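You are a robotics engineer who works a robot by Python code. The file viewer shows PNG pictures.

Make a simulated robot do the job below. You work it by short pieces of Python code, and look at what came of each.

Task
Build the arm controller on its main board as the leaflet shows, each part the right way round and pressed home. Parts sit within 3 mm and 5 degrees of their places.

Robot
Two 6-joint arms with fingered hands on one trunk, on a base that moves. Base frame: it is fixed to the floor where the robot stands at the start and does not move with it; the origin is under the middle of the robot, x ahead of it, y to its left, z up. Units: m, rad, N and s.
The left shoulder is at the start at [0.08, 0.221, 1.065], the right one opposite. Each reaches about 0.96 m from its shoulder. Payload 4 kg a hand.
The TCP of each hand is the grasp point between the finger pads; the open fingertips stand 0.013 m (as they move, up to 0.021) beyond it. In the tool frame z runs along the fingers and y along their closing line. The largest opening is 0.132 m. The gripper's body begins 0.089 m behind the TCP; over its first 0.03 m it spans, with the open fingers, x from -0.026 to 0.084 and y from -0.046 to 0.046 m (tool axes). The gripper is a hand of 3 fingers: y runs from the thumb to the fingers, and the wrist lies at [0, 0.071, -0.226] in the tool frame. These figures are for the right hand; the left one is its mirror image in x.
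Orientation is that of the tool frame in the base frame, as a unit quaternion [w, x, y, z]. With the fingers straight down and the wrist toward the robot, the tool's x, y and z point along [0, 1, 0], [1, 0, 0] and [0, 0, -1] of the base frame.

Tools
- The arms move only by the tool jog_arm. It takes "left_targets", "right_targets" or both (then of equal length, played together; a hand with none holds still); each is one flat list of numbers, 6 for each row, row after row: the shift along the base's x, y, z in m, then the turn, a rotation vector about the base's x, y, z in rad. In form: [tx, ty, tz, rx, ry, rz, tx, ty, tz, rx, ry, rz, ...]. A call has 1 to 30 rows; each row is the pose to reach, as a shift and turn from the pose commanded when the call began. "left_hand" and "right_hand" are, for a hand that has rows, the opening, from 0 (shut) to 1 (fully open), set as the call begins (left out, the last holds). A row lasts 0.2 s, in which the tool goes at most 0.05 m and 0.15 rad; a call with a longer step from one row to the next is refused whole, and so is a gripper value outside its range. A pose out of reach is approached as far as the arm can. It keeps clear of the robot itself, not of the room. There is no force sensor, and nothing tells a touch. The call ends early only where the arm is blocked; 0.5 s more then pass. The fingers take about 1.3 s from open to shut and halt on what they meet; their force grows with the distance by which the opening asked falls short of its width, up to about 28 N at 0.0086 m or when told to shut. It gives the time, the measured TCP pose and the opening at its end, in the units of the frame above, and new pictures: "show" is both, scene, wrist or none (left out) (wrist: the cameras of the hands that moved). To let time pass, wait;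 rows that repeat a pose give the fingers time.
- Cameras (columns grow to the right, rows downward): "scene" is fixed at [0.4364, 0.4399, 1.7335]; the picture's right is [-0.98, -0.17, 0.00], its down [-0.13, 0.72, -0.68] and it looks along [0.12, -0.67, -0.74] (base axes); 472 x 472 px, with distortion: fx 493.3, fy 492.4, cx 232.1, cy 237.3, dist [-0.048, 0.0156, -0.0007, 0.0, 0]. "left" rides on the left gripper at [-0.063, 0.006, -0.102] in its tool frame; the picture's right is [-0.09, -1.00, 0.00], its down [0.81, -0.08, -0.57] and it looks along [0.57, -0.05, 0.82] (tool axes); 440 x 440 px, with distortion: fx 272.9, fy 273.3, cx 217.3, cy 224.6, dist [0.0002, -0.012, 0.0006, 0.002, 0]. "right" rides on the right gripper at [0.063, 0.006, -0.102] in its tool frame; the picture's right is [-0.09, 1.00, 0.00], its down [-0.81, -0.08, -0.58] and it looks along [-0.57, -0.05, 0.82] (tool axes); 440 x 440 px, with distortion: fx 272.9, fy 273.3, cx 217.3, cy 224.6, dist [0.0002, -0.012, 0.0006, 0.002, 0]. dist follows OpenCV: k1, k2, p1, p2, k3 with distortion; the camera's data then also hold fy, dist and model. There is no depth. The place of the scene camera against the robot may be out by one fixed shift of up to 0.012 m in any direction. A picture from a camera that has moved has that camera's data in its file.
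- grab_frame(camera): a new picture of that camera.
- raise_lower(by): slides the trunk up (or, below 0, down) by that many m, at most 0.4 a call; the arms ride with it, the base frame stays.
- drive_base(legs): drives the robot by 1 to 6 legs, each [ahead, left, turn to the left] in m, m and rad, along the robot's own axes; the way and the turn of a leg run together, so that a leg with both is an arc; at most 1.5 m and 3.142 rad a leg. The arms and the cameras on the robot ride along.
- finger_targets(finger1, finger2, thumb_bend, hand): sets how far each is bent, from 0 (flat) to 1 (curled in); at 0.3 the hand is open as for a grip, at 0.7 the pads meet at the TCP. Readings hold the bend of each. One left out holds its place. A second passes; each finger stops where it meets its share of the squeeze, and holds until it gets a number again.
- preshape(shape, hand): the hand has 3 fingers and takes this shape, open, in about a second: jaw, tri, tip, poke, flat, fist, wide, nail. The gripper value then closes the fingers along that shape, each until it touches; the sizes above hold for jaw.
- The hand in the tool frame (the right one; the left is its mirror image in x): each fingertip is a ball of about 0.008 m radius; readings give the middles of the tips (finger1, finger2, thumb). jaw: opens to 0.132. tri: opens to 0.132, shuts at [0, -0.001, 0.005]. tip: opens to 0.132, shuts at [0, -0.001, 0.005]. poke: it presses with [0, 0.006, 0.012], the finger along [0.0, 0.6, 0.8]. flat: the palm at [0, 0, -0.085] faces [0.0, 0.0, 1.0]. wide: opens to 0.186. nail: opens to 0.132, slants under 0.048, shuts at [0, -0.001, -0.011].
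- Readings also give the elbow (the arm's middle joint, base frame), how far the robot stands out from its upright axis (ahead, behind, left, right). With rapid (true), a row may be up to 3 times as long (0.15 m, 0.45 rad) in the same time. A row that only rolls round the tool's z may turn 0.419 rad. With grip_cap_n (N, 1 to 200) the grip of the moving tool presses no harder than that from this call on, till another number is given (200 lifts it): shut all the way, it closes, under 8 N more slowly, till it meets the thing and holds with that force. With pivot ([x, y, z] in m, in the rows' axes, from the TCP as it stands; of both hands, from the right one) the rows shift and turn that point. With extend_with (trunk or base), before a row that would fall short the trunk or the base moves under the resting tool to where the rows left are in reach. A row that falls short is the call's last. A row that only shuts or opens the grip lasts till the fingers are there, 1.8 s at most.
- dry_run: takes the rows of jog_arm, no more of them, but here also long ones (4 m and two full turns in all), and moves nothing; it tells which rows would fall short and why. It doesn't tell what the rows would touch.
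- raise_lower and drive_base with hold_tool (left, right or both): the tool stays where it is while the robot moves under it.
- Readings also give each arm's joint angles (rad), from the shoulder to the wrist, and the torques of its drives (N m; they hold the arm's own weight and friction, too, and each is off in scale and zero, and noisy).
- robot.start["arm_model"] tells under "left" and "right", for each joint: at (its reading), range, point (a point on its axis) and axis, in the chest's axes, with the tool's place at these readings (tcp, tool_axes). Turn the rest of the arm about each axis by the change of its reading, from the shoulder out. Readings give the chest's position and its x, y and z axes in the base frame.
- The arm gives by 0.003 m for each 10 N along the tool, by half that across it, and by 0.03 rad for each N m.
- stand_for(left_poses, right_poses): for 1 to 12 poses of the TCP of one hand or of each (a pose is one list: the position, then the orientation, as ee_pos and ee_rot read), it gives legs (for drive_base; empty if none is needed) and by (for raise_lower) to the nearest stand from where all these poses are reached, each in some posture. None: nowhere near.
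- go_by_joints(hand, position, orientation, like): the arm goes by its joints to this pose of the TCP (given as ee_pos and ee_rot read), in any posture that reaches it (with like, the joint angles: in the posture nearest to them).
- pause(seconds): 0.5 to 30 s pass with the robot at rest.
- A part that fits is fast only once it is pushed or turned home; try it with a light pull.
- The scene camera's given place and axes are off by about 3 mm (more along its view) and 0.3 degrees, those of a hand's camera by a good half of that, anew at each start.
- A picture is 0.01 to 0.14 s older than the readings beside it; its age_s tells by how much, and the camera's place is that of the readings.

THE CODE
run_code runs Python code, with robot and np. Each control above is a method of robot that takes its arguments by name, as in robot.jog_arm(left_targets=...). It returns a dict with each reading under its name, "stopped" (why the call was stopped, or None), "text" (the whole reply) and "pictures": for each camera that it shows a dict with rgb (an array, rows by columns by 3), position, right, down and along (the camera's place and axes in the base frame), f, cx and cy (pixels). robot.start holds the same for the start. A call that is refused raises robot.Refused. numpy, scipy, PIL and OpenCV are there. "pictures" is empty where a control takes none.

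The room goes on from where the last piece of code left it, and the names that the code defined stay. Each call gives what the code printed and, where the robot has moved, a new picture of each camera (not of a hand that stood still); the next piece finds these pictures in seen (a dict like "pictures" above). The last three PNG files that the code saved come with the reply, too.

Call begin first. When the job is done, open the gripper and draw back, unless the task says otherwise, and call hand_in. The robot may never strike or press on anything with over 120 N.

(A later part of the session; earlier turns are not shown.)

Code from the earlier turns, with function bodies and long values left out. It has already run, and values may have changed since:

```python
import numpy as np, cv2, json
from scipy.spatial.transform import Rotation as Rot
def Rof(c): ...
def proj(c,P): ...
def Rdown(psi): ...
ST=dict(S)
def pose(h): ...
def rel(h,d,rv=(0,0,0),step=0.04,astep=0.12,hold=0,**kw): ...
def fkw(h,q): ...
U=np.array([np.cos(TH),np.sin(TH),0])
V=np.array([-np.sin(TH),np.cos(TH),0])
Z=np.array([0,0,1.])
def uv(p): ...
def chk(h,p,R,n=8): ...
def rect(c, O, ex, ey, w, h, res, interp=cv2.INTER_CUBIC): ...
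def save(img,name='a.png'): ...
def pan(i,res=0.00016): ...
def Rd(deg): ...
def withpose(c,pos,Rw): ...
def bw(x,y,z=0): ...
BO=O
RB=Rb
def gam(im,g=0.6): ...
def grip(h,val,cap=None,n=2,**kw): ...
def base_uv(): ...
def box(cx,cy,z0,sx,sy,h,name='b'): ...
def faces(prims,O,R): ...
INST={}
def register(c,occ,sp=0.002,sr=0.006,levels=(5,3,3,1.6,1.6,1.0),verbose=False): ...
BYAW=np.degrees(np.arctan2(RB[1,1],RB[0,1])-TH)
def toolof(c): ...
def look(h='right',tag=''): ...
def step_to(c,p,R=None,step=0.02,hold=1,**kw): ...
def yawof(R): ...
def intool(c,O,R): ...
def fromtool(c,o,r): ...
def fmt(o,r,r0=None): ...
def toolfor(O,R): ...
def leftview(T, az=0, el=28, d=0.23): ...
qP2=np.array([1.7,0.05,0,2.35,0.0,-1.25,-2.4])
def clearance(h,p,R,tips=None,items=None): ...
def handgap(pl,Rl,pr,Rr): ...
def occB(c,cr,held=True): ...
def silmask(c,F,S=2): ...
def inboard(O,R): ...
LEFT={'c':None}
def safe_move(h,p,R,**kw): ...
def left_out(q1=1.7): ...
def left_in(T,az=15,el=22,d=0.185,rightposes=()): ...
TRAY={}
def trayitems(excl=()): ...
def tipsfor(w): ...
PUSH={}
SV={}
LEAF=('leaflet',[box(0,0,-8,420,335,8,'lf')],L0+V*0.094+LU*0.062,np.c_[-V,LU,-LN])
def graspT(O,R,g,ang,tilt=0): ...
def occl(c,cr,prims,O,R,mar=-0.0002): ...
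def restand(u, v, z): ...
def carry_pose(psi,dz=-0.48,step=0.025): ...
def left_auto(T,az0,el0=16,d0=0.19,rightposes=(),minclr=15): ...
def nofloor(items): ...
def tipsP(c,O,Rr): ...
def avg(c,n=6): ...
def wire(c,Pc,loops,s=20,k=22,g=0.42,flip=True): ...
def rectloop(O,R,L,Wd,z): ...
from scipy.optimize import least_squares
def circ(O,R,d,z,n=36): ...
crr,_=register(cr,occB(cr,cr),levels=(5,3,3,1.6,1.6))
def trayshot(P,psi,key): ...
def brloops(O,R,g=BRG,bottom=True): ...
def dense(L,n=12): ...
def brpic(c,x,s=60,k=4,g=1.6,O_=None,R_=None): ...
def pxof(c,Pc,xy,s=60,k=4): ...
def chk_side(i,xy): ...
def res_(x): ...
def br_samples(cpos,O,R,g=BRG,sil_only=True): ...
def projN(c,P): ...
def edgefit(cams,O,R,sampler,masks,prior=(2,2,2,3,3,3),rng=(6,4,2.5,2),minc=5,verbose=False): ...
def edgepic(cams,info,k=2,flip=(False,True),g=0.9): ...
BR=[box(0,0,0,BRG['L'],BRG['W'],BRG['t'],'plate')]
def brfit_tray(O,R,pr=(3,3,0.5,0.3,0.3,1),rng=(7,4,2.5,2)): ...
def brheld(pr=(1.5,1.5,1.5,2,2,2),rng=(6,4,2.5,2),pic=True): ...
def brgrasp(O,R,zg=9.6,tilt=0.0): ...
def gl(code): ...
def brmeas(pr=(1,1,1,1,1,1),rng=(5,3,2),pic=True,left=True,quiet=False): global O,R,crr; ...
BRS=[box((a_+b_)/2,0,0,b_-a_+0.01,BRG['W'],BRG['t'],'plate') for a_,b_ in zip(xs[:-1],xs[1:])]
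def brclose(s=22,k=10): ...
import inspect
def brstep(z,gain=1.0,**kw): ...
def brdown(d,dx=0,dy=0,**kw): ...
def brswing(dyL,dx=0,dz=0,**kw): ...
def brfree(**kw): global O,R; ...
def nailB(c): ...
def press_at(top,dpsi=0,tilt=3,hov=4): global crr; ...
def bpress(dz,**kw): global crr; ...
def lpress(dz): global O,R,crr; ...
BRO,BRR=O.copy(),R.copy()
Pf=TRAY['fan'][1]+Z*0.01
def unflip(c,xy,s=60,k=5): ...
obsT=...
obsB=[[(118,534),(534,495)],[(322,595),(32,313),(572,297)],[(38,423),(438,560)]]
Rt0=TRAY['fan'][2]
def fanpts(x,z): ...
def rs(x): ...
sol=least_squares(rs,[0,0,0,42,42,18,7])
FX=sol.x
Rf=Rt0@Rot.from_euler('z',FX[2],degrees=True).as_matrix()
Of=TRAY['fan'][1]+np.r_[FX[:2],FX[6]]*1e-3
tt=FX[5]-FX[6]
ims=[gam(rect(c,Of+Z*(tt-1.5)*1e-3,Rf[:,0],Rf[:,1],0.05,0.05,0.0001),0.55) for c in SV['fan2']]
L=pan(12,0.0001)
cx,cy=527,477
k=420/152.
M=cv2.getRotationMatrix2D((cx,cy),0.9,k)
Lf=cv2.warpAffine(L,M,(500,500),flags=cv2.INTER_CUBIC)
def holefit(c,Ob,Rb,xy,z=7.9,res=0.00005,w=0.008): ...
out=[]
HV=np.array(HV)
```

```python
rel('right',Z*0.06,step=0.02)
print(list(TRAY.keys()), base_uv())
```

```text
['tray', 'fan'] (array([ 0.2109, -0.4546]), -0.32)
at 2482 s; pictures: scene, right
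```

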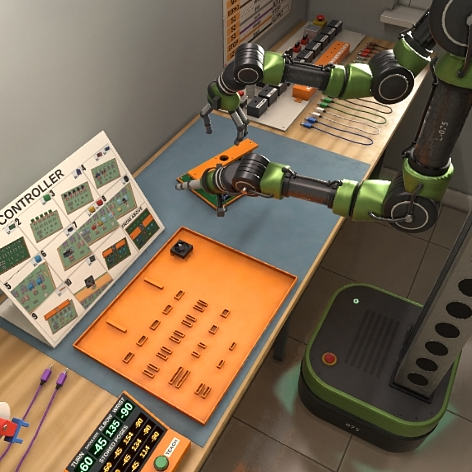

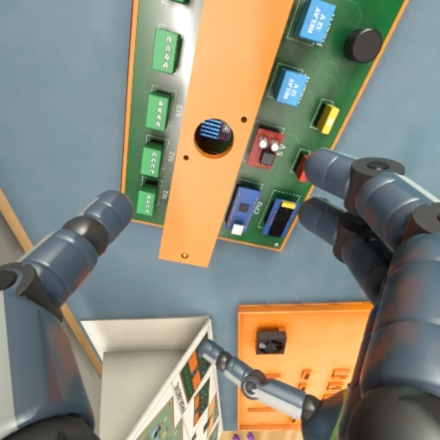

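```python
carry_pose(165,dz=-0.5)
p,R_=pose('left'); print(np.round(p,3),[clearance('left',p+Z*z,R_) for z in (0,0.04,0.08)])
q=qP2.copy(); q[0]=0.0; p2,R2=fkw('left',q)
from scipy.spatial.transform import Slerp
sl=Slerp([0,1],Rot.from_matrix([R_,R2])); p1=p+Z*(0.08 if p[2]<0.93 else 0)
cs=[clearance('left',p1+(p2-p1)*s,sl(s).as_matrix()) for s in np.linspace(0,1,8)]; print(cs)
hg=[handgap(p1+(p2-p1)*s,sl(s).as_matrix(),*pose('right')) for s in np.linspace(0,1,8)]; print(hg)
assert min(c[0] for c in cs)>15 and min(hg)>15
left_out(); restand(0.212,-0.05,1.50); print(base_uv(),ST['chest position'])
```

```text
[ 0.629 -0.521  0.86 ] [(64.0, 'fix:mat', 3), (84.6, 'leaflet:lf', 13), (99.2, 'leaflet:lf', 13)]
[(99.2, 'leaflet:lf', 13), (112.1, 'leaflet:lf', 13), (125.9, 'leaflet:lf', 13), (140.4, 'leaflet:lf', 13), (155.3, 'leaflet:lf', 13), (170.5, 'leaflet:lf', 13), (186.2, 'leaflet:lf', 13), (205.2, 'leaflet:lf', 13)]
[np.float64(201.4), np.float64(198.8), np.float64(196.8), np.float64(191.2), np.float64(184.1), np.float64(178.5), np.float64(174.3), np.float64(171.5)]
base (array([ 0.2129, -0.0515]), -0.329)
(array([ 0.2129, -0.0515]), -0.329) [0.1888, -0.1141, 1.4978]
at 2498 s; pictures: scene, right, left
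```

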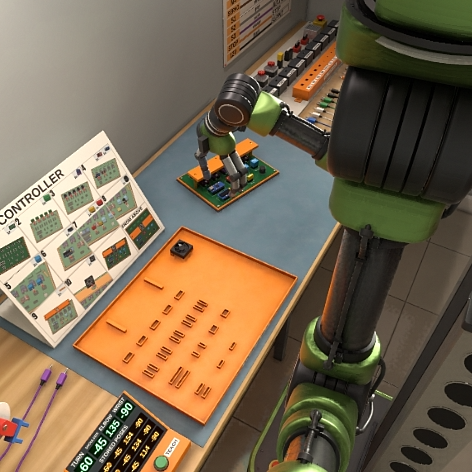

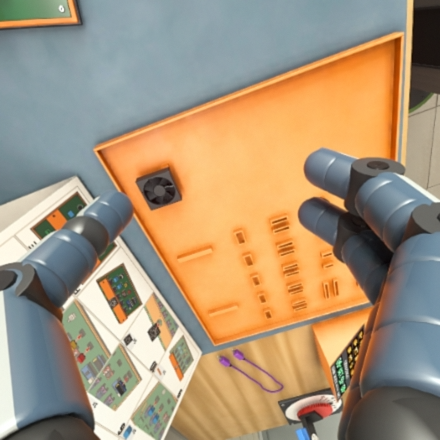

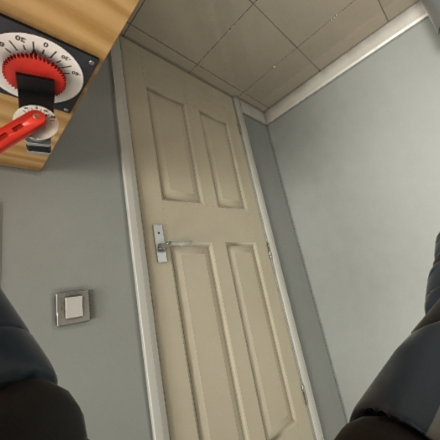

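```python
FG={'a':42.4,'b':42.4,'t':10.3,'D':38.5,'hub':15}
def fan_samples(cpos,O,R,g=FG):
    cp=R.T@(cpos-O)*1000; L,Wd,t=g['a']/2,g['b']/2,g['t']; P=[];T=[];K=[]
    top=cp[2]>t; bot=cp[2]<0; sv={}
    for ax,h,ln in ((1,Wd,L),(0,L,Wd)):
        for s in (-1,1):
            side=s*cp[ax]>h; sv[ax,s]=side
            for z,vis in ((t,top),(0,bot)):
                if side!=vis:
                    for q in np.arange(-ln+1.5,ln-1.4,1.5):
                        p=[0,0,z]; p[ax]=s*h; p[1-ax]=q; tt=[0,0,0]; tt[1-ax]=1; P.append(p);T.append(tt);K.append(0 if z else 1)
    for sx in (-1,1):
        for sy in (-1,1):
            if sv[0,sx]!=sv[1,sy]:
                for z in np.arange(1.5,t-1.4,1.2): P.append([sx*L,sy*Wd,z]);T.append([0,0,1]);K.append(1)
    return np.array(P,float),np.array(T,float),np.array(K)
def fanprims(): return [box(0,0,FG['a'],FG['b'],0,FG['t'],name='fan')] 
Rg=Rf@Rdown(np.radians(180)); print(yawof(Rg),np.round(Rg-Rd(177),2))
```

```text
86.79682511116823 [[-0.56  1.3   0.  ]
 [ 1.3   0.56  0.  ]
 [ 0.    0.    0.  ]]
at 2498 s; pictures: none, as the robot has not moved
```

```python
def fanprims(): return [box(0,0,0,FG['a'],FG['b'],FG['t'],name='fan')]
FAN=fanprims()
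best=[]
cams=SV['fan2']; ms=[np.zeros((440,440),bool)]*3
for a_ in (41.6,42.0,42.4,42.8):
  for t_ in (9.6,10,10.4,10.8):
    FG.update(a=a_,b=a_,t=t_); sc=[];zz=[]
    for c in cams:
        O1,R1,info=edgefit([c],Of,Rf,fan_samples,ms[:1],prior=(2,2,0.02,0.02,0.02,2),rng=(4,2.5,2),minc=5); sc.append(np.sqrt(np.mean(np.minimum(info['res'][0]**2,1))))
    best.append((round(np.mean(sc),3),a_,t_))
print(sorted(best)[:6])
Rg=Rf@Rdown(np.radians(-90)); print(yawof(Rg),np.round(np.abs(Rg-Rd(177)).max(),3))
for tilt in (0,):
    pg,Rg=graspT(Of,Rf,(0,0,6.5),-90,tilt); print(np.round(pg,4),chk('right',pg,Rg)[0],chk('right',pg+Z*0.08,Rg)[0],clearance('right',pg,Rg,tipsfor(0.058),items=trayitems(['fan'])+[LEAF]))
    print([clearance('right',pg,Rg,tipsfor(0.058),items=[it]) for it in trayitems(['fan'])+[LEAF]], clearance('right',pg,Rg,tipsfor(0.058),items=nofloor(trayitems(['fan']))) if False else '')
```

```text
[(np.float64(0.255), 41.6, 10.8), (np.float64(0.268), 42.0, 10.8), (np.float64(0.291), 41.6, 10.4), (np.float64(0.298), 42.8, 10.8), (np.float64(0.317), 42.0, 10.4), (np.float64(0.319), 41.6, 10)]
176.79682511116826 0.003
[ 0.6913 -0.3493  0.8007] 0.36 0.36 (-5.4, 'tray:wall', 10)
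[(-5.4, 'tray:wall', 10), (33.7, 'leaflet:lf', 13)] 
at 2498 s; pictures: none, as the robot has not moved
```

```python
FG.update(a=42.0,b=42.0,t=10.6); FAN=fanprims()
pr,Ot,Rt_=TRAY['tray']
for p_ in pr:
    P=np.array([Rf.T@(Ot+Rt_@np.r_[q,p_['z1']]-Of)*1000 for q in p_['poly']]); print(p_['name'],np.round(P[:,:2].min(0),1),np.round(P[:,:2].max(0),1),np.round(P[0,2],1))
grip('right',0.054/0.132,n=2)
pg,Rg=graspT(Of,Rf,(0,0,6.5),-90,0)
safe_move('right',np.r_[pg[:2],0.90],Rg); safe_move('right',pg+Z*0.035,Rg,step=0.02,hold=2)
def fanrest(pr=(4,4,0.3,0.05,0.05,4),rng=(8,5,3,2),pic=True):
    global Of,Rf
    c=avg(look(),2); mk=occl(c,c,FAN,Of,Rf)
    Of,Rf,info=edgefit([c],Of,Rf,fan_samples,[mk],prior=pr,rng=rng,minc=5)
    print('fan',np.round(uv(Of),4),np.round(info['x'],2),'rms %.2f'%info['rms'][0],info['n'])
    if pic: save(edgepic([c],info,k=3)[200:1000,200:1100],'a.png')
    return c
c=fanrest()
save(np.hstack([rect(c,np.r_[Of[:2],0.7845+h],Rf[:,0],Rf[:,1],0.12,0.12,0.0002) for h in (0,0.012)]),'b.png')
```

```text
wall [-349.5   35.3] [68.5 46.3] 8.3
wall [-343.  -300.7] [  74.9 -289.6] 8.3
wall [  65.5 -289.7] [74.9 43.3] 8.3
wall [-349.5 -297.7] [-340.    35.4] 8.3
hD [-107.  -147.9] [ -99.5 -122.8] 2.3
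hD [-124.2 -148.9] [-116.7 -123.8] 2.3
hD [-154.8 -148.8] [-147.4 -123.7] 2.3
hD [-172.  -149.8] [-164.5 -124.6] 2.3
hD [-202.7 -149.7] [-195.2 -124.6] 2.3
hD [-219.8 -150.6] [-212.4 -125.5] 2.3
hD [-250.5 -150.6] [-243.  -125.4] 2.3
hD [-267.7 -151.5] [-260.2 -126.4] 2.3
hD [-298.3 -151.4] [-290.8 -126.3] 2.3
hD [-315.5 -152.4] [-308.  -127.3] 2.3
hT [-126.4  -82.1] [-102.2  -69.7] 2.3
hT [-174.3  -83.1] [-150.   -70.6] 2.3
hT [-222.1  -84.1] [-197.8  -71.6] 2.3
hT [-269.9  -85. ] [-245.7  -72.6] 2.3
hT [-317.7  -86. ] [-293.5  -73.6] 2.3
hC [-306.1 -213.6] [-262.9 -205.8] 2.3
hC [-307.  -196.5] [-263.9 -188.6] 2.3
hB [-202.6 -207.4] [-195.3 -190.3] 2.3
hB [-228.6 -208.8] [-221.3 -191.7] 2.3
hO [-296.4 -269.4] [-270.3 -261.9] 2.3
hO [-297.3 -253.4] [-271.2 -245.9] 2.3
rail [-263.3  -34.4] [-254.2   18.7] 1.8
rail [-124.2  -31.7] [-115.2   21.5] 1.8
floor [-349.5 -300.7] [74.9 46.3] -5.2
fan [ 0.7644 -0.1134  0.7934] [ 1.68 -1.88  3.64 -0.    0.01  0.32] rms 0.15 [122]
at 2502 s; pictures: scene, right, a.png, b.png
```

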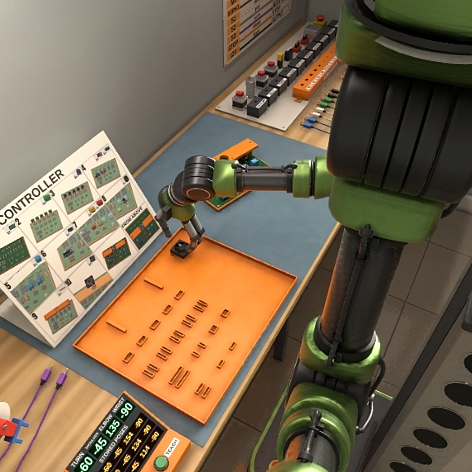

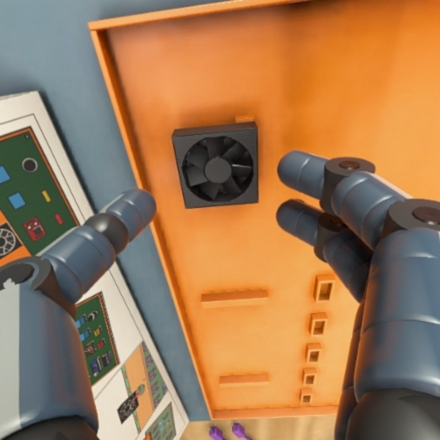

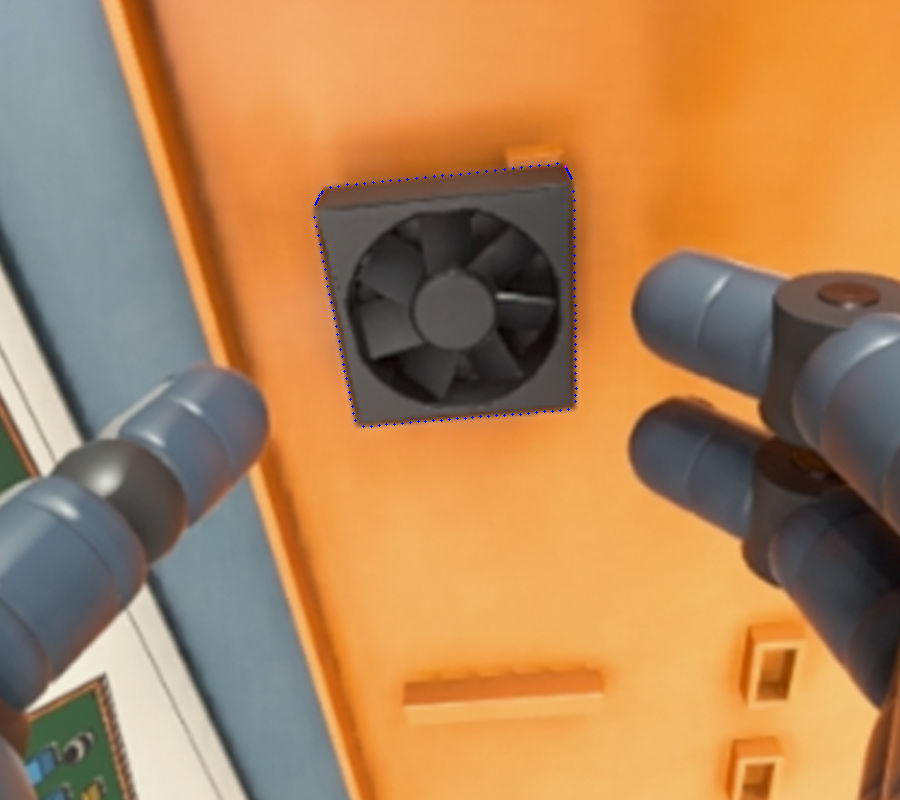

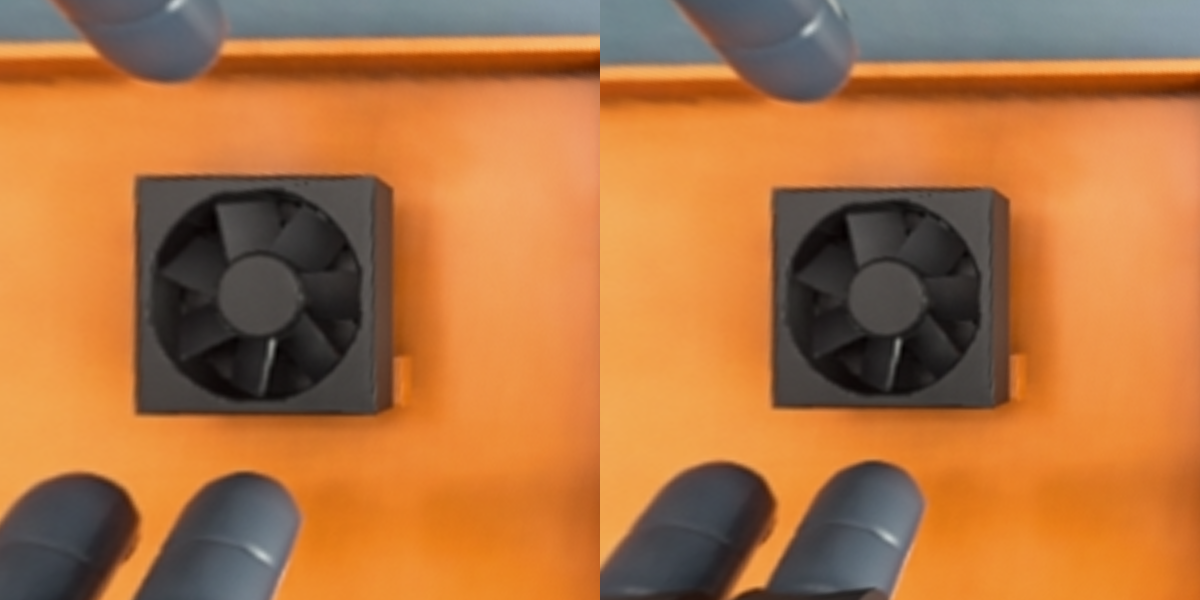

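```python
p0,R0=pose('right'); CV=[c]
for dx,dy,dz in ((-45,0,0),(-60,-35,0),(0,-45,0),(30,-30,5),(30,0,5)):
    pt=p0+Rf@np.array([dx,dy,dz])*1e-3
    assert clearance('right',pt,R0,items=[LEAF])[0]>15
    safe_move('right',pt,R0,step=0.02,hold=2); CV.append(avg(look(),2))
safe_move('right',p0,R0,step=0.02,hold=2)
res=[]
for a_ in (41,41.5,42,42.5,43,43.5):
    FG.update(a=a_,b=a_,t=10.4); zs=[];xy=[]
    for c_ in CV:
        mk=occl(c_,c_,FAN,Of,Rf)
        O1,R1,info=edgefit([c_],Of,Rf,fan_samples,[mk],prior=(5,5,8,0.05,0.05,3),rng=(5,3,2),minc=5); zs.append((O1[2]-0.7845)*1000); xy.append(Rf.T@(O1-Of)*1000)
    xy=np.array(xy); print(a_,np.round(zs,1),'spread xy',np.round(xy[:,:2].std(0),2),np.round(xy.mean(0),2))
```

```text
41 [12.2 11.8  3.6  4.8 12.8 12.3] spread xy [1.63 1.31] [0.68 0.96 0.7 ]
41.5 [10.7 10.2  2.  11.1 11.3 10.8] spread xy [1.39 1.54] [0.46 0.53 0.46]
42 [9.1 8.6 0.3 9.6 9.9 9.2] spread xy [1.06 1.63] [-0.11  0.82 -1.09]
42.5 [ 7.6  7.  -1.3  8.1  8.5  7.6] spread xy [0.78 1.74] [-0.69  1.11 -2.62]
43 [ 6.1  5.4 -2.9  6.6  7.   5.5] spread xy [0.62 1.86] [-1.34  1.41 -4.26]
43.5 [ 4.5  3.8 -4.5  5.1  5.5  3.8] spread xy [0.65 1.99] [-1.93  1.7  -5.82]
at 2509 s; pictures: scene
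```

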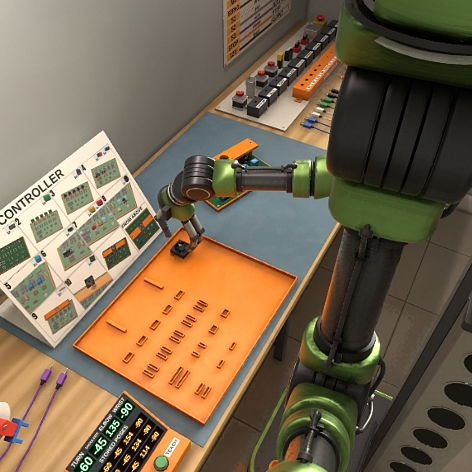

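```python
for a_ in (41,41.5,42,42.5,43,43.5):
    FG.update(a=a_,b=a_,t=10.4); xy=[];rm=[]
    for c_ in CV[:2]+CV[3:]:
        mk=occl(c_,c_,FAN,Of,Rf)
        O1,R1,info=edgefit([c_],Of+Z*(42-a_)*0.003,Rf,fan_samples,[mk],prior=(5,5,8,0.05,0.05,3),rng=(5,3,2),minc=5); xy.append(Rf.T@(O1-np.r_[Of[:2],0.7845])*1000); rm.append(info['rms'][0])
    xy=np.array(xy); print(a_,'spread',np.round(xy.std(0),2),'mean',np.round(xy.mean(0),2),np.round(xy[:,0],1),np.round(xy[:,1],1),np.round(rm,2))
```

```text
41 spread [1.18 1.07 3.  ] mean [ 1.23  0.57 10.78] [ 1.4 -0.5  0.2  2.5  2.4] [-0.2 -0.1  2.4  1.1 -0.4] [0.13 0.15 0.17 0.27 0.2 ]
41.5 spread [0.87 0.92 0.39] mean [ 0.97 -0.05 10.81] [ 0.7 -0.6  1.7  1.6  1.4] [-0.1 -0.1 -1.3  1.5 -0.3] [0.14 0.15 0.15 0.27 0.21]
42 spread [0.64 0.92 0.44] mean [0.28 0.2  9.28] [ 0.1 -0.8  1.1  0.7  0.4] [-0.  -0.  -0.7  2.  -0.2] [0.16 0.15 0.16 0.25 0.25]
42.5 spread [0.47 0.96 0.5 ] mean [-0.4   0.44  7.76] [-0.6 -1.   0.4 -0.2 -0.6] [ 0.1  0.1 -0.2  2.4 -0.1] [0.18 0.15 0.15 0.26 0.29]
43 spread [0.54 1.05 0.63] mean [-1.17  0.7   6.12] [-1.3 -1.2 -0.3 -1.2 -2. ] [0.1 0.1 0.4 2.8 0. ] [0.2  0.15 0.15 0.25 0.17]
43.5 spread [0.7  1.16 0.67] mean [-1.87  0.95  4.57] [-2.  -1.4 -0.9 -2.1 -3. ] [0.2 0.2 1.  3.2 0.1] [0.23 0.15 0.16 0.27 0.17]
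at 2509 s; pictures: none, as the robot has not moved
```

```python
FG.update(a=42.5,b=42.5,t=10.4); FAN=fanprims(); Of=np.r_[Of[:2],0.7921]
grip('right',0.050/0.132,cap=200,n=3)
c=fanrest(pr=(4,4,3,0.05,0.05,3),pic=False)
G=(0,-0.5,6.5)
pg,Rg=graspT(Of,Rf,G,-90,0); step_to(c,pg+Z*0.018,Rg,step=0.006,hold=2)
c=fanrest(pr=(3,3,3,0.05,0.05,2),rng=(5,3,2)); print('z over floor',(Of[2]-0.7845)*1000, np.round(tipsP(c,Of,Rf),1).tolist(),ST['right_grip_width'])
```

```text
fan [ 0.764  -0.1127  0.7927] [-0.66 -0.42  0.64 -0.01  0.01 -0.04] rms 0.21 [122]
fan [ 0.765  -0.1128  0.7926] [ 0.08  1.01 -0.1  -0.    0.03  0.08] rms 0.23 [122]
z over floor 8.138862150928183 [[11.6, -33.4, 24.1], [-12.7, -32.7, 24.2], [0.3, 34.2, 25.1]] 0.0499
at 2511 s; pictures: scene, right, a.png
```

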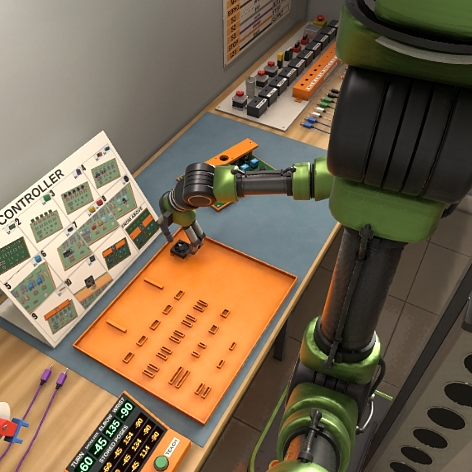

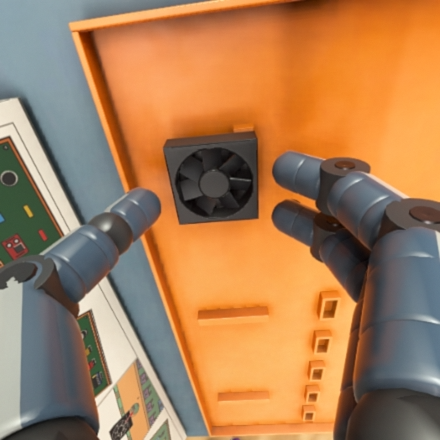

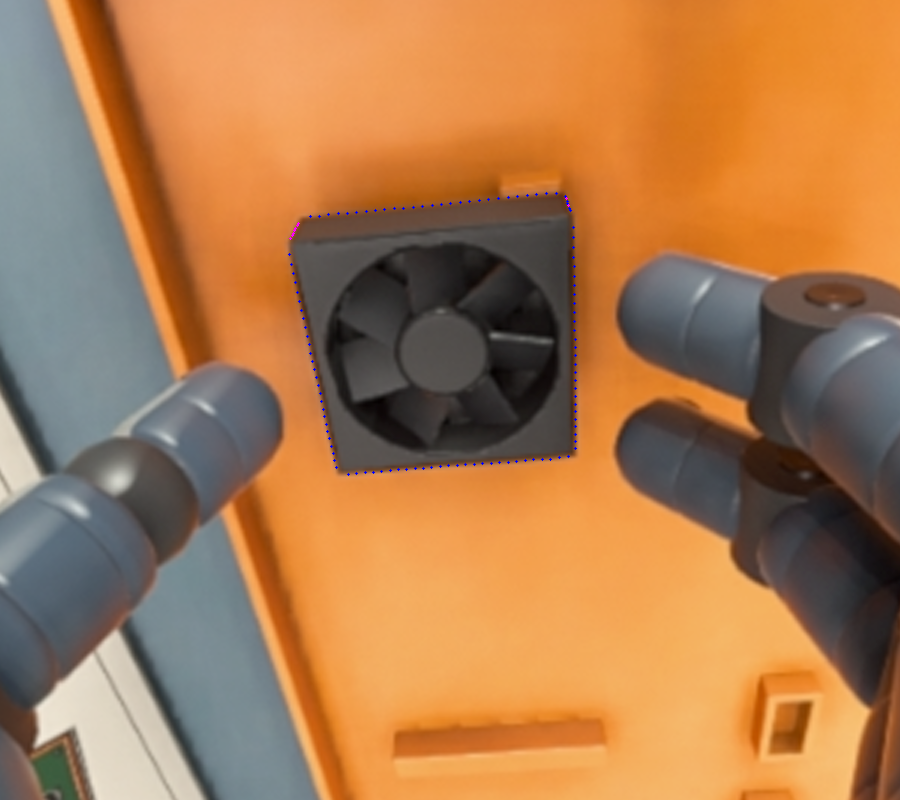

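```python
G=(0,-0.7,6.0)
pg,Rg=graspT(Of,Rf,G,-90,0); step_to(c,pg+Z*0.006,Rg,step=0.004,hold=2)
c=fanrest(pr=(3,3,3,0.05,0.05,2),rng=(5,3,2),pic=False); print('z over floor',(Of[2]-0.7845)*1000, np.round(tipsP(c,Of,Rf),1).tolist())
pg,Rg=graspT(Of,Rf,G,-90,0); step_to(c,pg,Rg,step=0.002,hold=2)
c=fanrest(pr=(3,3,3,0.05,0.05,2),rng=(5,3,2)); print('z over floor',(Of[2]-0.7845)*1000, np.round(tipsP(c,Of,Rf),1).tolist(),ST['right_joint torques'])
```

```text
fan [ 0.7646 -0.1122  0.7919] [-0.64 -0.49 -0.69 -0.01  1.24  0.01] rms 0.19 [122]
z over floor 7.449821915218591 [[12.4, -34.2, 12.5], [-11.9, -33.7, 12.1], [0.5, 33.3, 12.3]]
fan [ 0.7643 -0.1126  0.7923] [ 0.42 -0.28  0.4  -0.01  0.01  0.01] rms 0.22 [122]
z over floor 7.8372461939122395 [[12.0, -34.2, 6.5], [-12.3, -33.5, 6.4], [0.7, 33.4, 6.8]] [-1.27, 9.78, -0.21, 5.34, -0.25, 0.67, 0.06]
at 2513 s; pictures: scene, right, a.png
```

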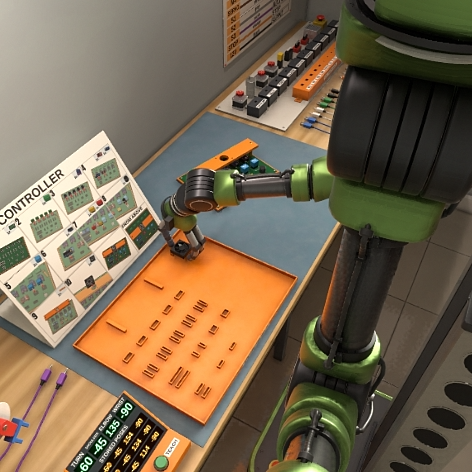

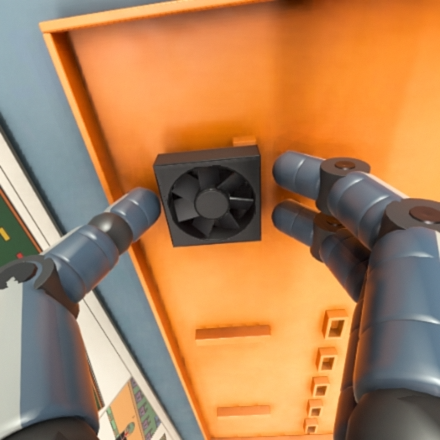

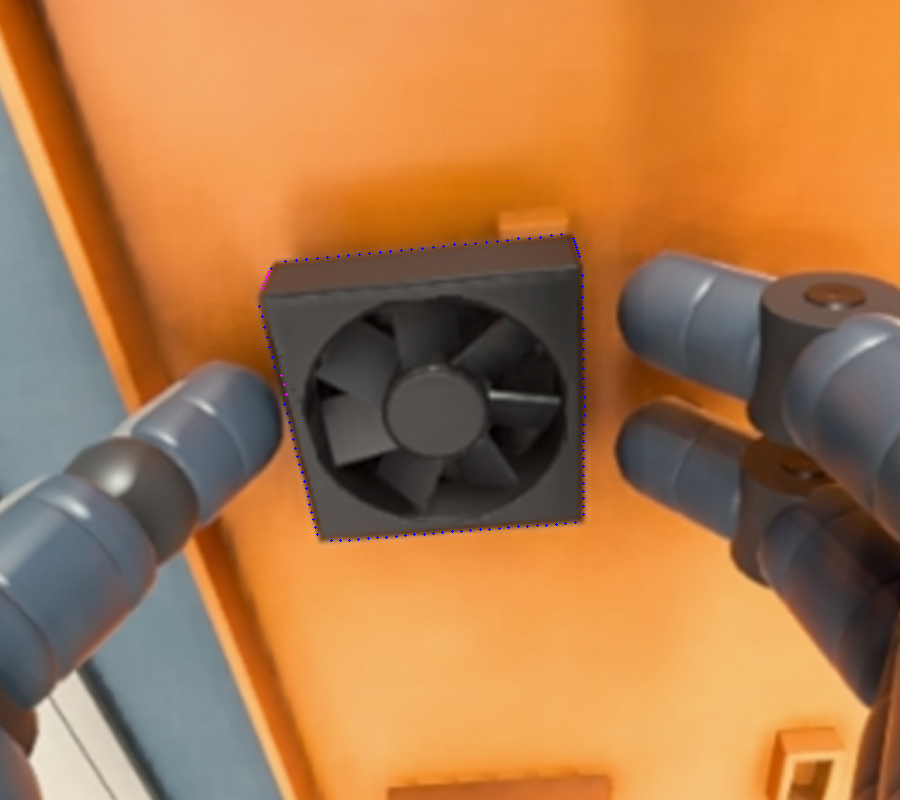

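```python
rel('right',Rf@np.array([0,0.8,-0.4])*1e-3,step=0.001,hold=2)
c=fanrest(pr=(3,3,3,0.05,0.05,2),rng=(4,3,2),pic=False); print(np.round(tipsP(c,Of,Rf),1).tolist())
o_,r_=intool(c,Of,Rf); HELD={'prims':FAN,'name':'fan','o':o_,'r':r_}; r0=r_.copy()
def fanheld(pr=(1.5,1.5,1.5,2,2,2),rng=(5,3,2),pic=True):
    c=avg(look(),2); O,R=fromtool(c,HELD['o'],HELD['r']); mk=occl(c,c,FAN,O,R)
    O,R,info=edgefit([c],O,R,fan_samples,[mk],prior=pr,rng=rng,minc=4); HELD['o'],HELD['r']=intool(c,O,R)
    print(fmt(HELD['o'],HELD['r'],r0),'x',np.round(info['x'],1),'rms %.2f'%info['rms'][0],info['n'],'tipsP',np.round(tipsP(c,O,R),1).tolist(),ST['right_grip_width'])
    if pic: save(edgepic([c],info,k=3)[300:900,300:1000],'a.png')
    return c,O,R
print(fmt(HELD['o'],HELD['r'],r0))
grip('right',0,cap=10,n=2)
c,O,R=fanheld()
```

```text
fan [ 0.7644 -0.1128  0.7927] [ 0.27  0.18  0.36 -0.01  0.01 -0.03] rms 0.24 [122]
[[11.7, -34.7, 5.9], [-12.6, -34.0, 5.9], [0.4, 32.9, 6.3]]
o [ 0.11 -1.22 10.54] rot [0. 0. 0.]
o [0.2  0.93 9.94] rot [ 0.67 -0.16 -1.03] x [ 0.1 -2.1  0.6  0.7  0.2  1. ] rms 0.16 [92] tipsP [[10.7, -26.6, 6.2], [-12.9, -25.5, 5.2], [0.6, 28.2, 7.4]] 0.0387
at 2515 s; pictures: scene, right, a.png
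```

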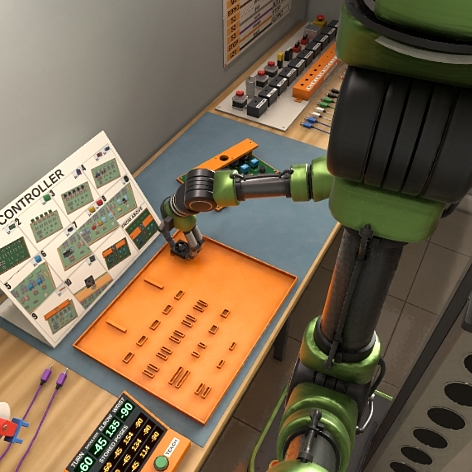

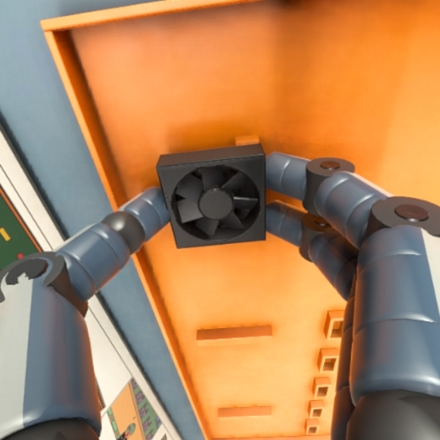

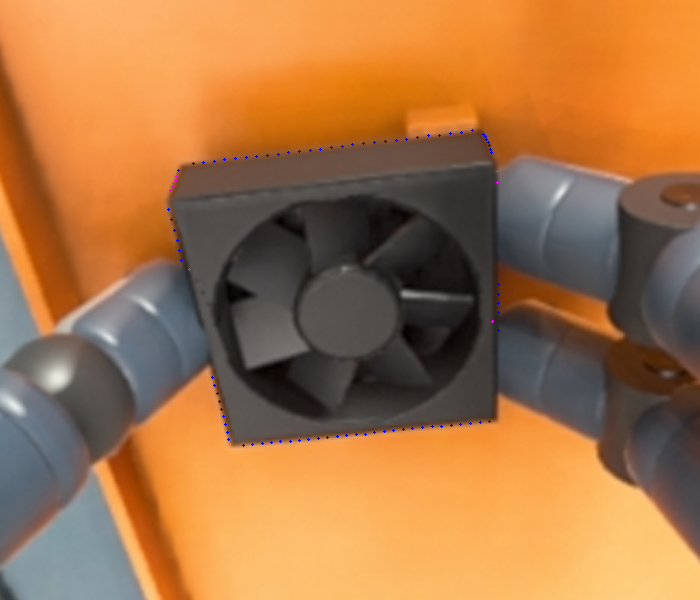

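```python
rel('right',Rf@np.array([0,1.2,0])*1e-3,step=0.001,hold=1)
rel('right',Z*0.004,step=0.001,hold=1); c,O,R=fanheld(pic=False); print('lift',np.round(Rf.T@(O-Of)*1000,1))
rel('right',Z*0.006,step=0.002,hold=1); c,O,R=fanheld(pic=False); print('lift',np.round(Rf.T@(O-Of)*1000,1))
rel('right',Z*0.02,step=0.005,hold=1); c,O,R=fanheld(); print('lift',np.round(Rf.T@(O-Of)*1000,1))
```

```text
o [ 0.2   0.52 10.28] rot [ 0.62  0.55 -1.08] x [ 0.   0.4 -0.3 -0.1 -0.7  0.1] rms 0.21 [95] tipsP [[11.9, -25.5, 5.3], [-12.9, -25.9, 5.7], [-0.0, 28.6, 6.3]] 0.0383
lift [-0.1  1.2  2.6]
o [ 0.12  0.45 10.43] rot [ 0.77  0.18 -0.97] x [-0.1  0.1 -0.2  0.2  0.4 -0.1] rms 0.18 [94] tipsP [[12.0, -25.5, 5.6], [-12.8, -26.0, 5.8], [-0.0, 28.6, 6.3]] 0.0383
lift [-0.2  1.1  9.6]
o [ 0.1   0.45 10.52] rot [ 0.74 -0.11 -0.88] x [-0.  -0.  -0.1 -0.   0.3 -0.1] rms 0.18 [94] tipsP [[12.0, -25.5, 5.8], [-12.8, -26.0, 5.9], [-0.1, 28.6, 6.4]] 0.0383
lift [-2.4  1.3 28.9]
at 2520 s; pictures: scene, right, a.png
```

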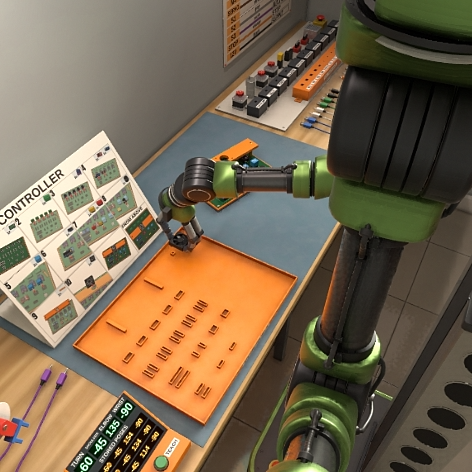

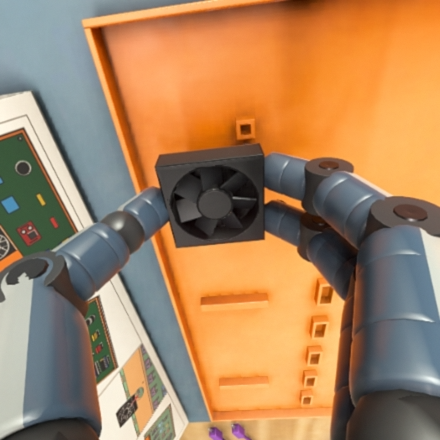

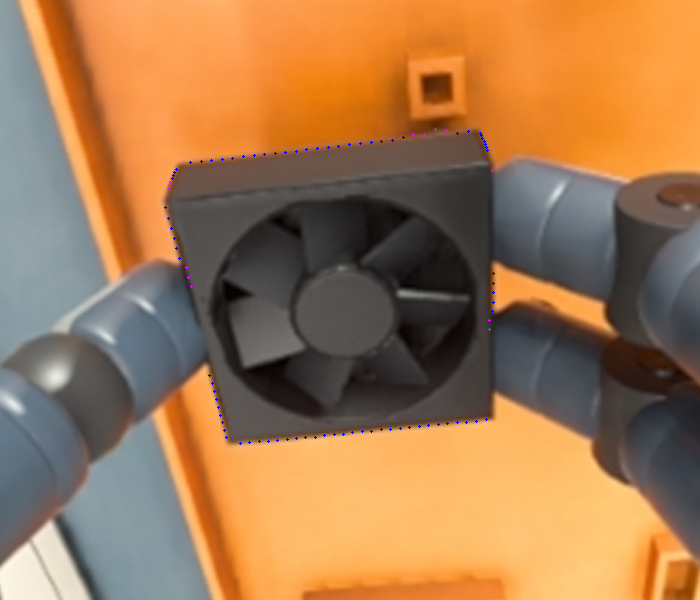

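```python
TRAY.pop('fan',None)
rel('right',Z*0.08,step=0.02); carry_pose(165,dz=-0.5)
c,O,R=fanheld(pic=False)
restand(0.212,-0.45,1.46)
c,O,R=fanheld(); print(base_uv())
```

```text
o [ 0.23  0.42 10.31] rot [ 0.35 -0.16 -1.02] x [ 0.1  0.   0.2 -0.4  0.1  0.1] rms 0.19 [94] tipsP [[11.9, -25.6, 5.4], [-13.0, -26.1, 5.5], [-0.2, 28.5, 6.4]] 0.0377
base (array([ 0.2148, -0.4561]), -0.324)
o [ 0.04  0.24 10.65] rot [ 0.47 -0.31 -0.89] x [-0.2  0.2 -0.3  0.1  0.2 -0.1] rms 0.22 [94] tipsP [[12.1, -25.8, 5.8], [-12.9, -25.9, 5.5], [-0.1, 28.3, 6.7]] 0.038
(array([ 0.2149, -0.4561]), -0.324)
at 2527 s; pictures: scene, right, left, a.png
```

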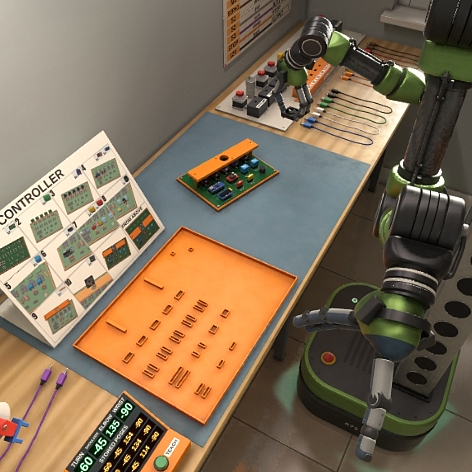

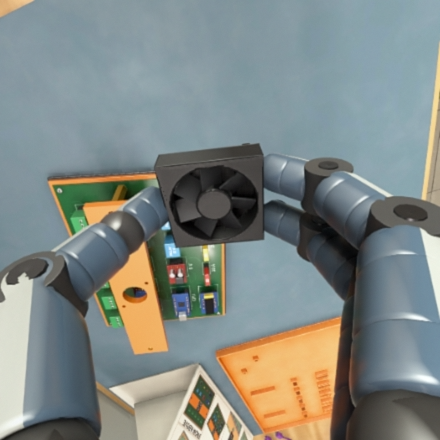

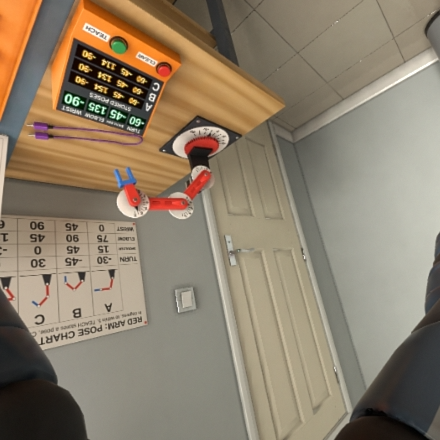

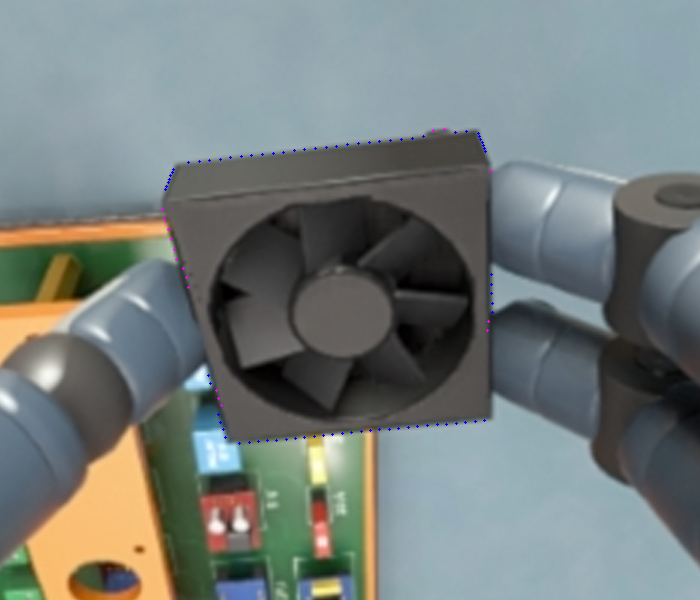

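```python
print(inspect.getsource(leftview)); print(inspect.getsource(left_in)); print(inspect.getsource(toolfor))
FT=np.array([0.1,17.9,50.05])
rp=[toolfor(bw(FT[0]/1e3,FT[1]/1e3,z/1e3),RB) for z in (50,60,90)]
print([chk('right',*x)[0] for x in rp], clearance('right',*rp[0]))
T=bw(0,0.018,0.055)
for az in (40,50,60,70,80):
    for el,d in ((8,0.18),(12,0.18),(8,0.2),(12,0.2),(15,0.19)):
        pl,Rl=leftview(T,az,el,d); so=[sol('left',pl+Z*z,Rl) for z in (0,0.08)]
        print(az,el,d,min(clearance('left',pl+Z*z,Rl) for z in (0,0.015,0.03,0.08))[:2],min(handgap(pl+Z*z,Rl,*x) for x in rp for z in (0,0.08)),[round(s[0][1],2) if s else None for s in so])
```

```text
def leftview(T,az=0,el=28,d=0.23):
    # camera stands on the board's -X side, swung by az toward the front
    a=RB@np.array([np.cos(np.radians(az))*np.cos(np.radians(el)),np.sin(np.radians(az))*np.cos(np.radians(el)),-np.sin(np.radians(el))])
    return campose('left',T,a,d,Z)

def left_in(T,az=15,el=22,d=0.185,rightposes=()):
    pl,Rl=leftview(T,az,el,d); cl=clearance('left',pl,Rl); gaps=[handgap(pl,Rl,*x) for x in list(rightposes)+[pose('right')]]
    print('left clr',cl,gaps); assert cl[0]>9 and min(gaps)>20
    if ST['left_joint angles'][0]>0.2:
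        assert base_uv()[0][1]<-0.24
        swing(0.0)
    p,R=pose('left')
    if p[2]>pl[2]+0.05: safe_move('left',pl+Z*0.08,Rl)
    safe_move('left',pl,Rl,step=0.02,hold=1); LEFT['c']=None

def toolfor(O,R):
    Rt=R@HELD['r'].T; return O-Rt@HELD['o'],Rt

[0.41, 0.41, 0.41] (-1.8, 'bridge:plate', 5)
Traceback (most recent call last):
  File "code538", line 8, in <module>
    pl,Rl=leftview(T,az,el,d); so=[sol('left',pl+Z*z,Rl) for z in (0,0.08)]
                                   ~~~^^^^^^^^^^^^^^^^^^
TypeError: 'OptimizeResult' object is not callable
at 2527 s; pictures: none, as the robot has not moved
```

```python
import linecache,re
def findsrc(name):
    hits=[]
    for k,v in linecache.cache.items():
        if str(k).startswith('code') and len(v)==4:
            for i,l in enumerate(v[2]):
                if l.startswith('def %s('%name): hits.append((int(k[4:]),''.join(inspect.getblock(v[2][i:]))))
    return sorted(hits)
h=findsrc('sol'); print([x[0] for x in h]); print(h[-1][1]); exec(h[-1][1],globals())
# any other helper overwritten?
defs=set()
for k,v in linecache.cache.items():
    if str(k).startswith('code') and len(v)==4:
        for l in v[2]:
            m=re.match(r'def (\w+)\(',l)
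            if m: defs.add(m.group(1))
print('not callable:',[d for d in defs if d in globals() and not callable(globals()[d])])
for az in (40,50,60,70,80):
    for el,d in ((8,0.18),(12,0.18),(8,0.2),(12,0.2),(15,0.19)):
        pl,Rl=leftview(T,az,el,d); so=[sol('left',pl+Z*z,Rl) for z in (0,0.08)]
        print(az,el,d,min(clearance('left',pl+Z*z,Rl) for z in (0,0.015,0.03,0.08))[:2],min(handgap(pl+Z*z,Rl,*x) for x in rp for z in (0,0.08)),[round(s[0][1],2) if s else None for s in so])
```

```text
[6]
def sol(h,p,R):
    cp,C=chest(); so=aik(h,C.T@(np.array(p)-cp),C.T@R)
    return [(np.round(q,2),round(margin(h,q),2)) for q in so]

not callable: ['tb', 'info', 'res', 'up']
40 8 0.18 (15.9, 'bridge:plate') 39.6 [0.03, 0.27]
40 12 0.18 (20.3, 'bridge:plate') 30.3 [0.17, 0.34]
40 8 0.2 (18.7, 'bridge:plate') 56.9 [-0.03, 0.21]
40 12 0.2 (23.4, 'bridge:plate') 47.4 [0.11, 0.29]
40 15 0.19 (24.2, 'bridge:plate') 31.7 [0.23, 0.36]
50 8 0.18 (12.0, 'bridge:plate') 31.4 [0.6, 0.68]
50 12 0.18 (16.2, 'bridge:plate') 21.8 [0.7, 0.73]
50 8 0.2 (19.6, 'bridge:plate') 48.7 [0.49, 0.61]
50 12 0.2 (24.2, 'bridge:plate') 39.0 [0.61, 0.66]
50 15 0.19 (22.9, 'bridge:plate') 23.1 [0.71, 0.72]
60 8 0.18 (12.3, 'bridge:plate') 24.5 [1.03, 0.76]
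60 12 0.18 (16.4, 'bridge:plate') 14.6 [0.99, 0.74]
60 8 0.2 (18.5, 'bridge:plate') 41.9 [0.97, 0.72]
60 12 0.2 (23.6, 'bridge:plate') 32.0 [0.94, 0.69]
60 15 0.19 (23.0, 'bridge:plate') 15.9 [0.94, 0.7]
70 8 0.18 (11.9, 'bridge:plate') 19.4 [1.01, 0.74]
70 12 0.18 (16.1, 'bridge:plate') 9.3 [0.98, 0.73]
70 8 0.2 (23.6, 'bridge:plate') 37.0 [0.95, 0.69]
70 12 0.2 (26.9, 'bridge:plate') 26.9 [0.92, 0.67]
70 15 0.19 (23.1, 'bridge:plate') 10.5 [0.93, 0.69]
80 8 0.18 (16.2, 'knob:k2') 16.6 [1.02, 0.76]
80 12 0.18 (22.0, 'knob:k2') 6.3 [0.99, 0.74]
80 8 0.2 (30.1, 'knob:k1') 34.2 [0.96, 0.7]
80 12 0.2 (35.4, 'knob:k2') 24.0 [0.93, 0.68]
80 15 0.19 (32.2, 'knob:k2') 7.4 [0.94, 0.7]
at 2527 s; pictures: none, as the robot has not moved
```

```python
used=[n for n in defs if n in globals() and callable(globals()[n]) and hasattr(globals()[n],'__code__') and set(globals()[n].__code__.co_names)&{'tb','info','res','up'}]; print(used)
left_auto(T,48,10,0.2,rp)
ph,Rh=toolfor(bw(FT[0]/1e3,FT[1]/1e3,0.072),RB)
print(handgap(*pose('left'),ph,Rh))
safe_move('right',np.r_[ph[:2],0.92],Rh); safe_move('right',ph,Rh,step=0.015,hold=2)
def fanmeas(pr=(1,1,1,1.5,1.5,1.5),rng=(5,3,2),pic=True,quiet=False):
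    global crr,O,R
    cr=avg(look('right'),2); crr,n1=register(cr,occB(cr,cr),levels=(5,3,3,1.6,1.6)); cams=[crr]; n2=0
    O,R=fromtool(crr,HELD['o'],HELD['r'])
    cl=avg(look('left'),2)
    if LEFT['c'] is not None and np.linalg.norm(LEFT['c']['p']-cl['p'])<0.003:
        cl=withpose(cl,LEFT['c']['position'],Rof(LEFT['c']).T); clr,n2=register(cl,occB(cl,crr),sp=0.001,sr=0.003,levels=(3,1.6,1.6))
    else: clr,n2=register(cl,occB(cl,crr),sp=0.003,sr=0.008,levels=(8,5,5,3,3,1.6,1.6))
    LEFT['c']=clr; cams.append(clr)
    # bridge as seen in the same pictures
    hm=[cv2.dilate(silmask(c,faces(FAN+PEGS,O,R)).astype(np.uint8),np.ones((3,3),np.uint8))>0 for c in cams]
    Ob,Rb,ib=edgefit(cams,BRO,BRR,br_samples,[occl(c,crr,BR,BRO,BRR)|h for c,h in zip(cams,hm)],prior=(1,1,1,0.5,0.2,0.2),rng=(4,3,2),minc=4)
    ms=[occl(c,crr,FAN,O,R) for c in cams]
    O,R,info=edgefit(cams,O,R,fan_samples,ms,prior=pr,rng=rng,minc=4); HELD['o'],HELD['r']=intool(crr,O,R); HELD['cams']=cams; HELD['br']=(Ob,Rb)
    b,a=inboard(O,R); rb=Rb.T@(O-Ob)*1000-[0,0,7.9]; ra=Rot.from_matrix(Rb.T@R).as_euler('xyz',degrees=True); HELD['rel']=(rb,ra)
    E=[Rb.T@(O+R@np.array([-s*17.4,s*16,-PEGL])*1e-3-Ob)*1000-[-s*17.4,s*16,7.9] for s in (1,-1)]
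    tc=RB.T@(toolof(crr)[0]-BO)*1000; PUSH['lag']=tc[2]-PUSH['cmd']
    if not quiet: print('fan',np.round(b,2),np.round(a,1),'| on bridge',np.round(rb,2),np.round(ra,1),'pegs BL',np.round(E[0],1),'FR',np.round(E[1],1),'lag %.1f'%PUSH['lag'],'\n    slip',np.round(info['x'],1),'rms',np.round([t or 0 for t in info['rms']],2),info['n'],'bridge',np.round(ib['x'][:3],1),np.round([t or 0 for t in ib['rms']],2),'ncc',np.round([n1 or 0,n2 or 0],2),ST['right_joint torques'][1:4:2],ST['right_grip_width'])
    if pic: save(edgepic(cams,info,k=2),'a.png')
    return b,a
PEGL=6.0
PEGS=[box(-s*17.4,s*16,-PEGL,3.6,3.6,PEGL,name='peg') for s in (1,-1)]
def fanclose(s=48,k=9,n=6):
    cl=avg(HELD['cams'][1],n); Ob,Rb=HELD['br']; loops=[(rectloop(O,R,FG['a'],FG['b'],0),(0,0,255)),(rectloop(O,R,FG['a'],FG['b'],FG['t']),(0,0,255))]
    for q in (1,-1):
        loops+=[(circ(O+R@np.array([-q*17.4,q*16,0])*1e-3,R,3.6,-PEGL),(255,255,255)),(circ(Ob+Rb@np.array([-q*17.4,q*16,0])*1e-3,Rb,4.2,7.9),(0,255,255))]
    im=wire(cl,O,dense(loops,24),s=s,k=k,g=0.6); H_=im.shape[0]; save(im[H_//5:-H_//5],'b.png')
b,a=fanmeas(pr=(2,2,2,2,2,2),rng=(7,5,3,2)); fanclose()
```

```text
[]
left view 48 10 0.2
left clr (21.9, 'bridge:plate', 10) [np.float64(66.9), np.float64(66.3), np.float64(68.6), np.float64(166.0)]
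66.4
fan [-0.28 17.79 71.8 ] [ 0.4 -0.9 -0.8] | on bridge [-0.14  0.01 21.68] [ 0.  -0.8 -0.6] pegs BL [ 0.1  0.2 15.4] FR [-0.2 -0.2 15.9] lag 34.7 
    slip [ 0.2  0.2  0.4  0.6 -1.4 -0.3] rms [0.24 0.25] [92, 49] bridge [-0.1 -0.2  0.1] [0.32 0.24] ncc [0.88 0.89] [13.34, 6.0] 0.038
at 2538 s; pictures: scene, right, left, a.png, b.png
```

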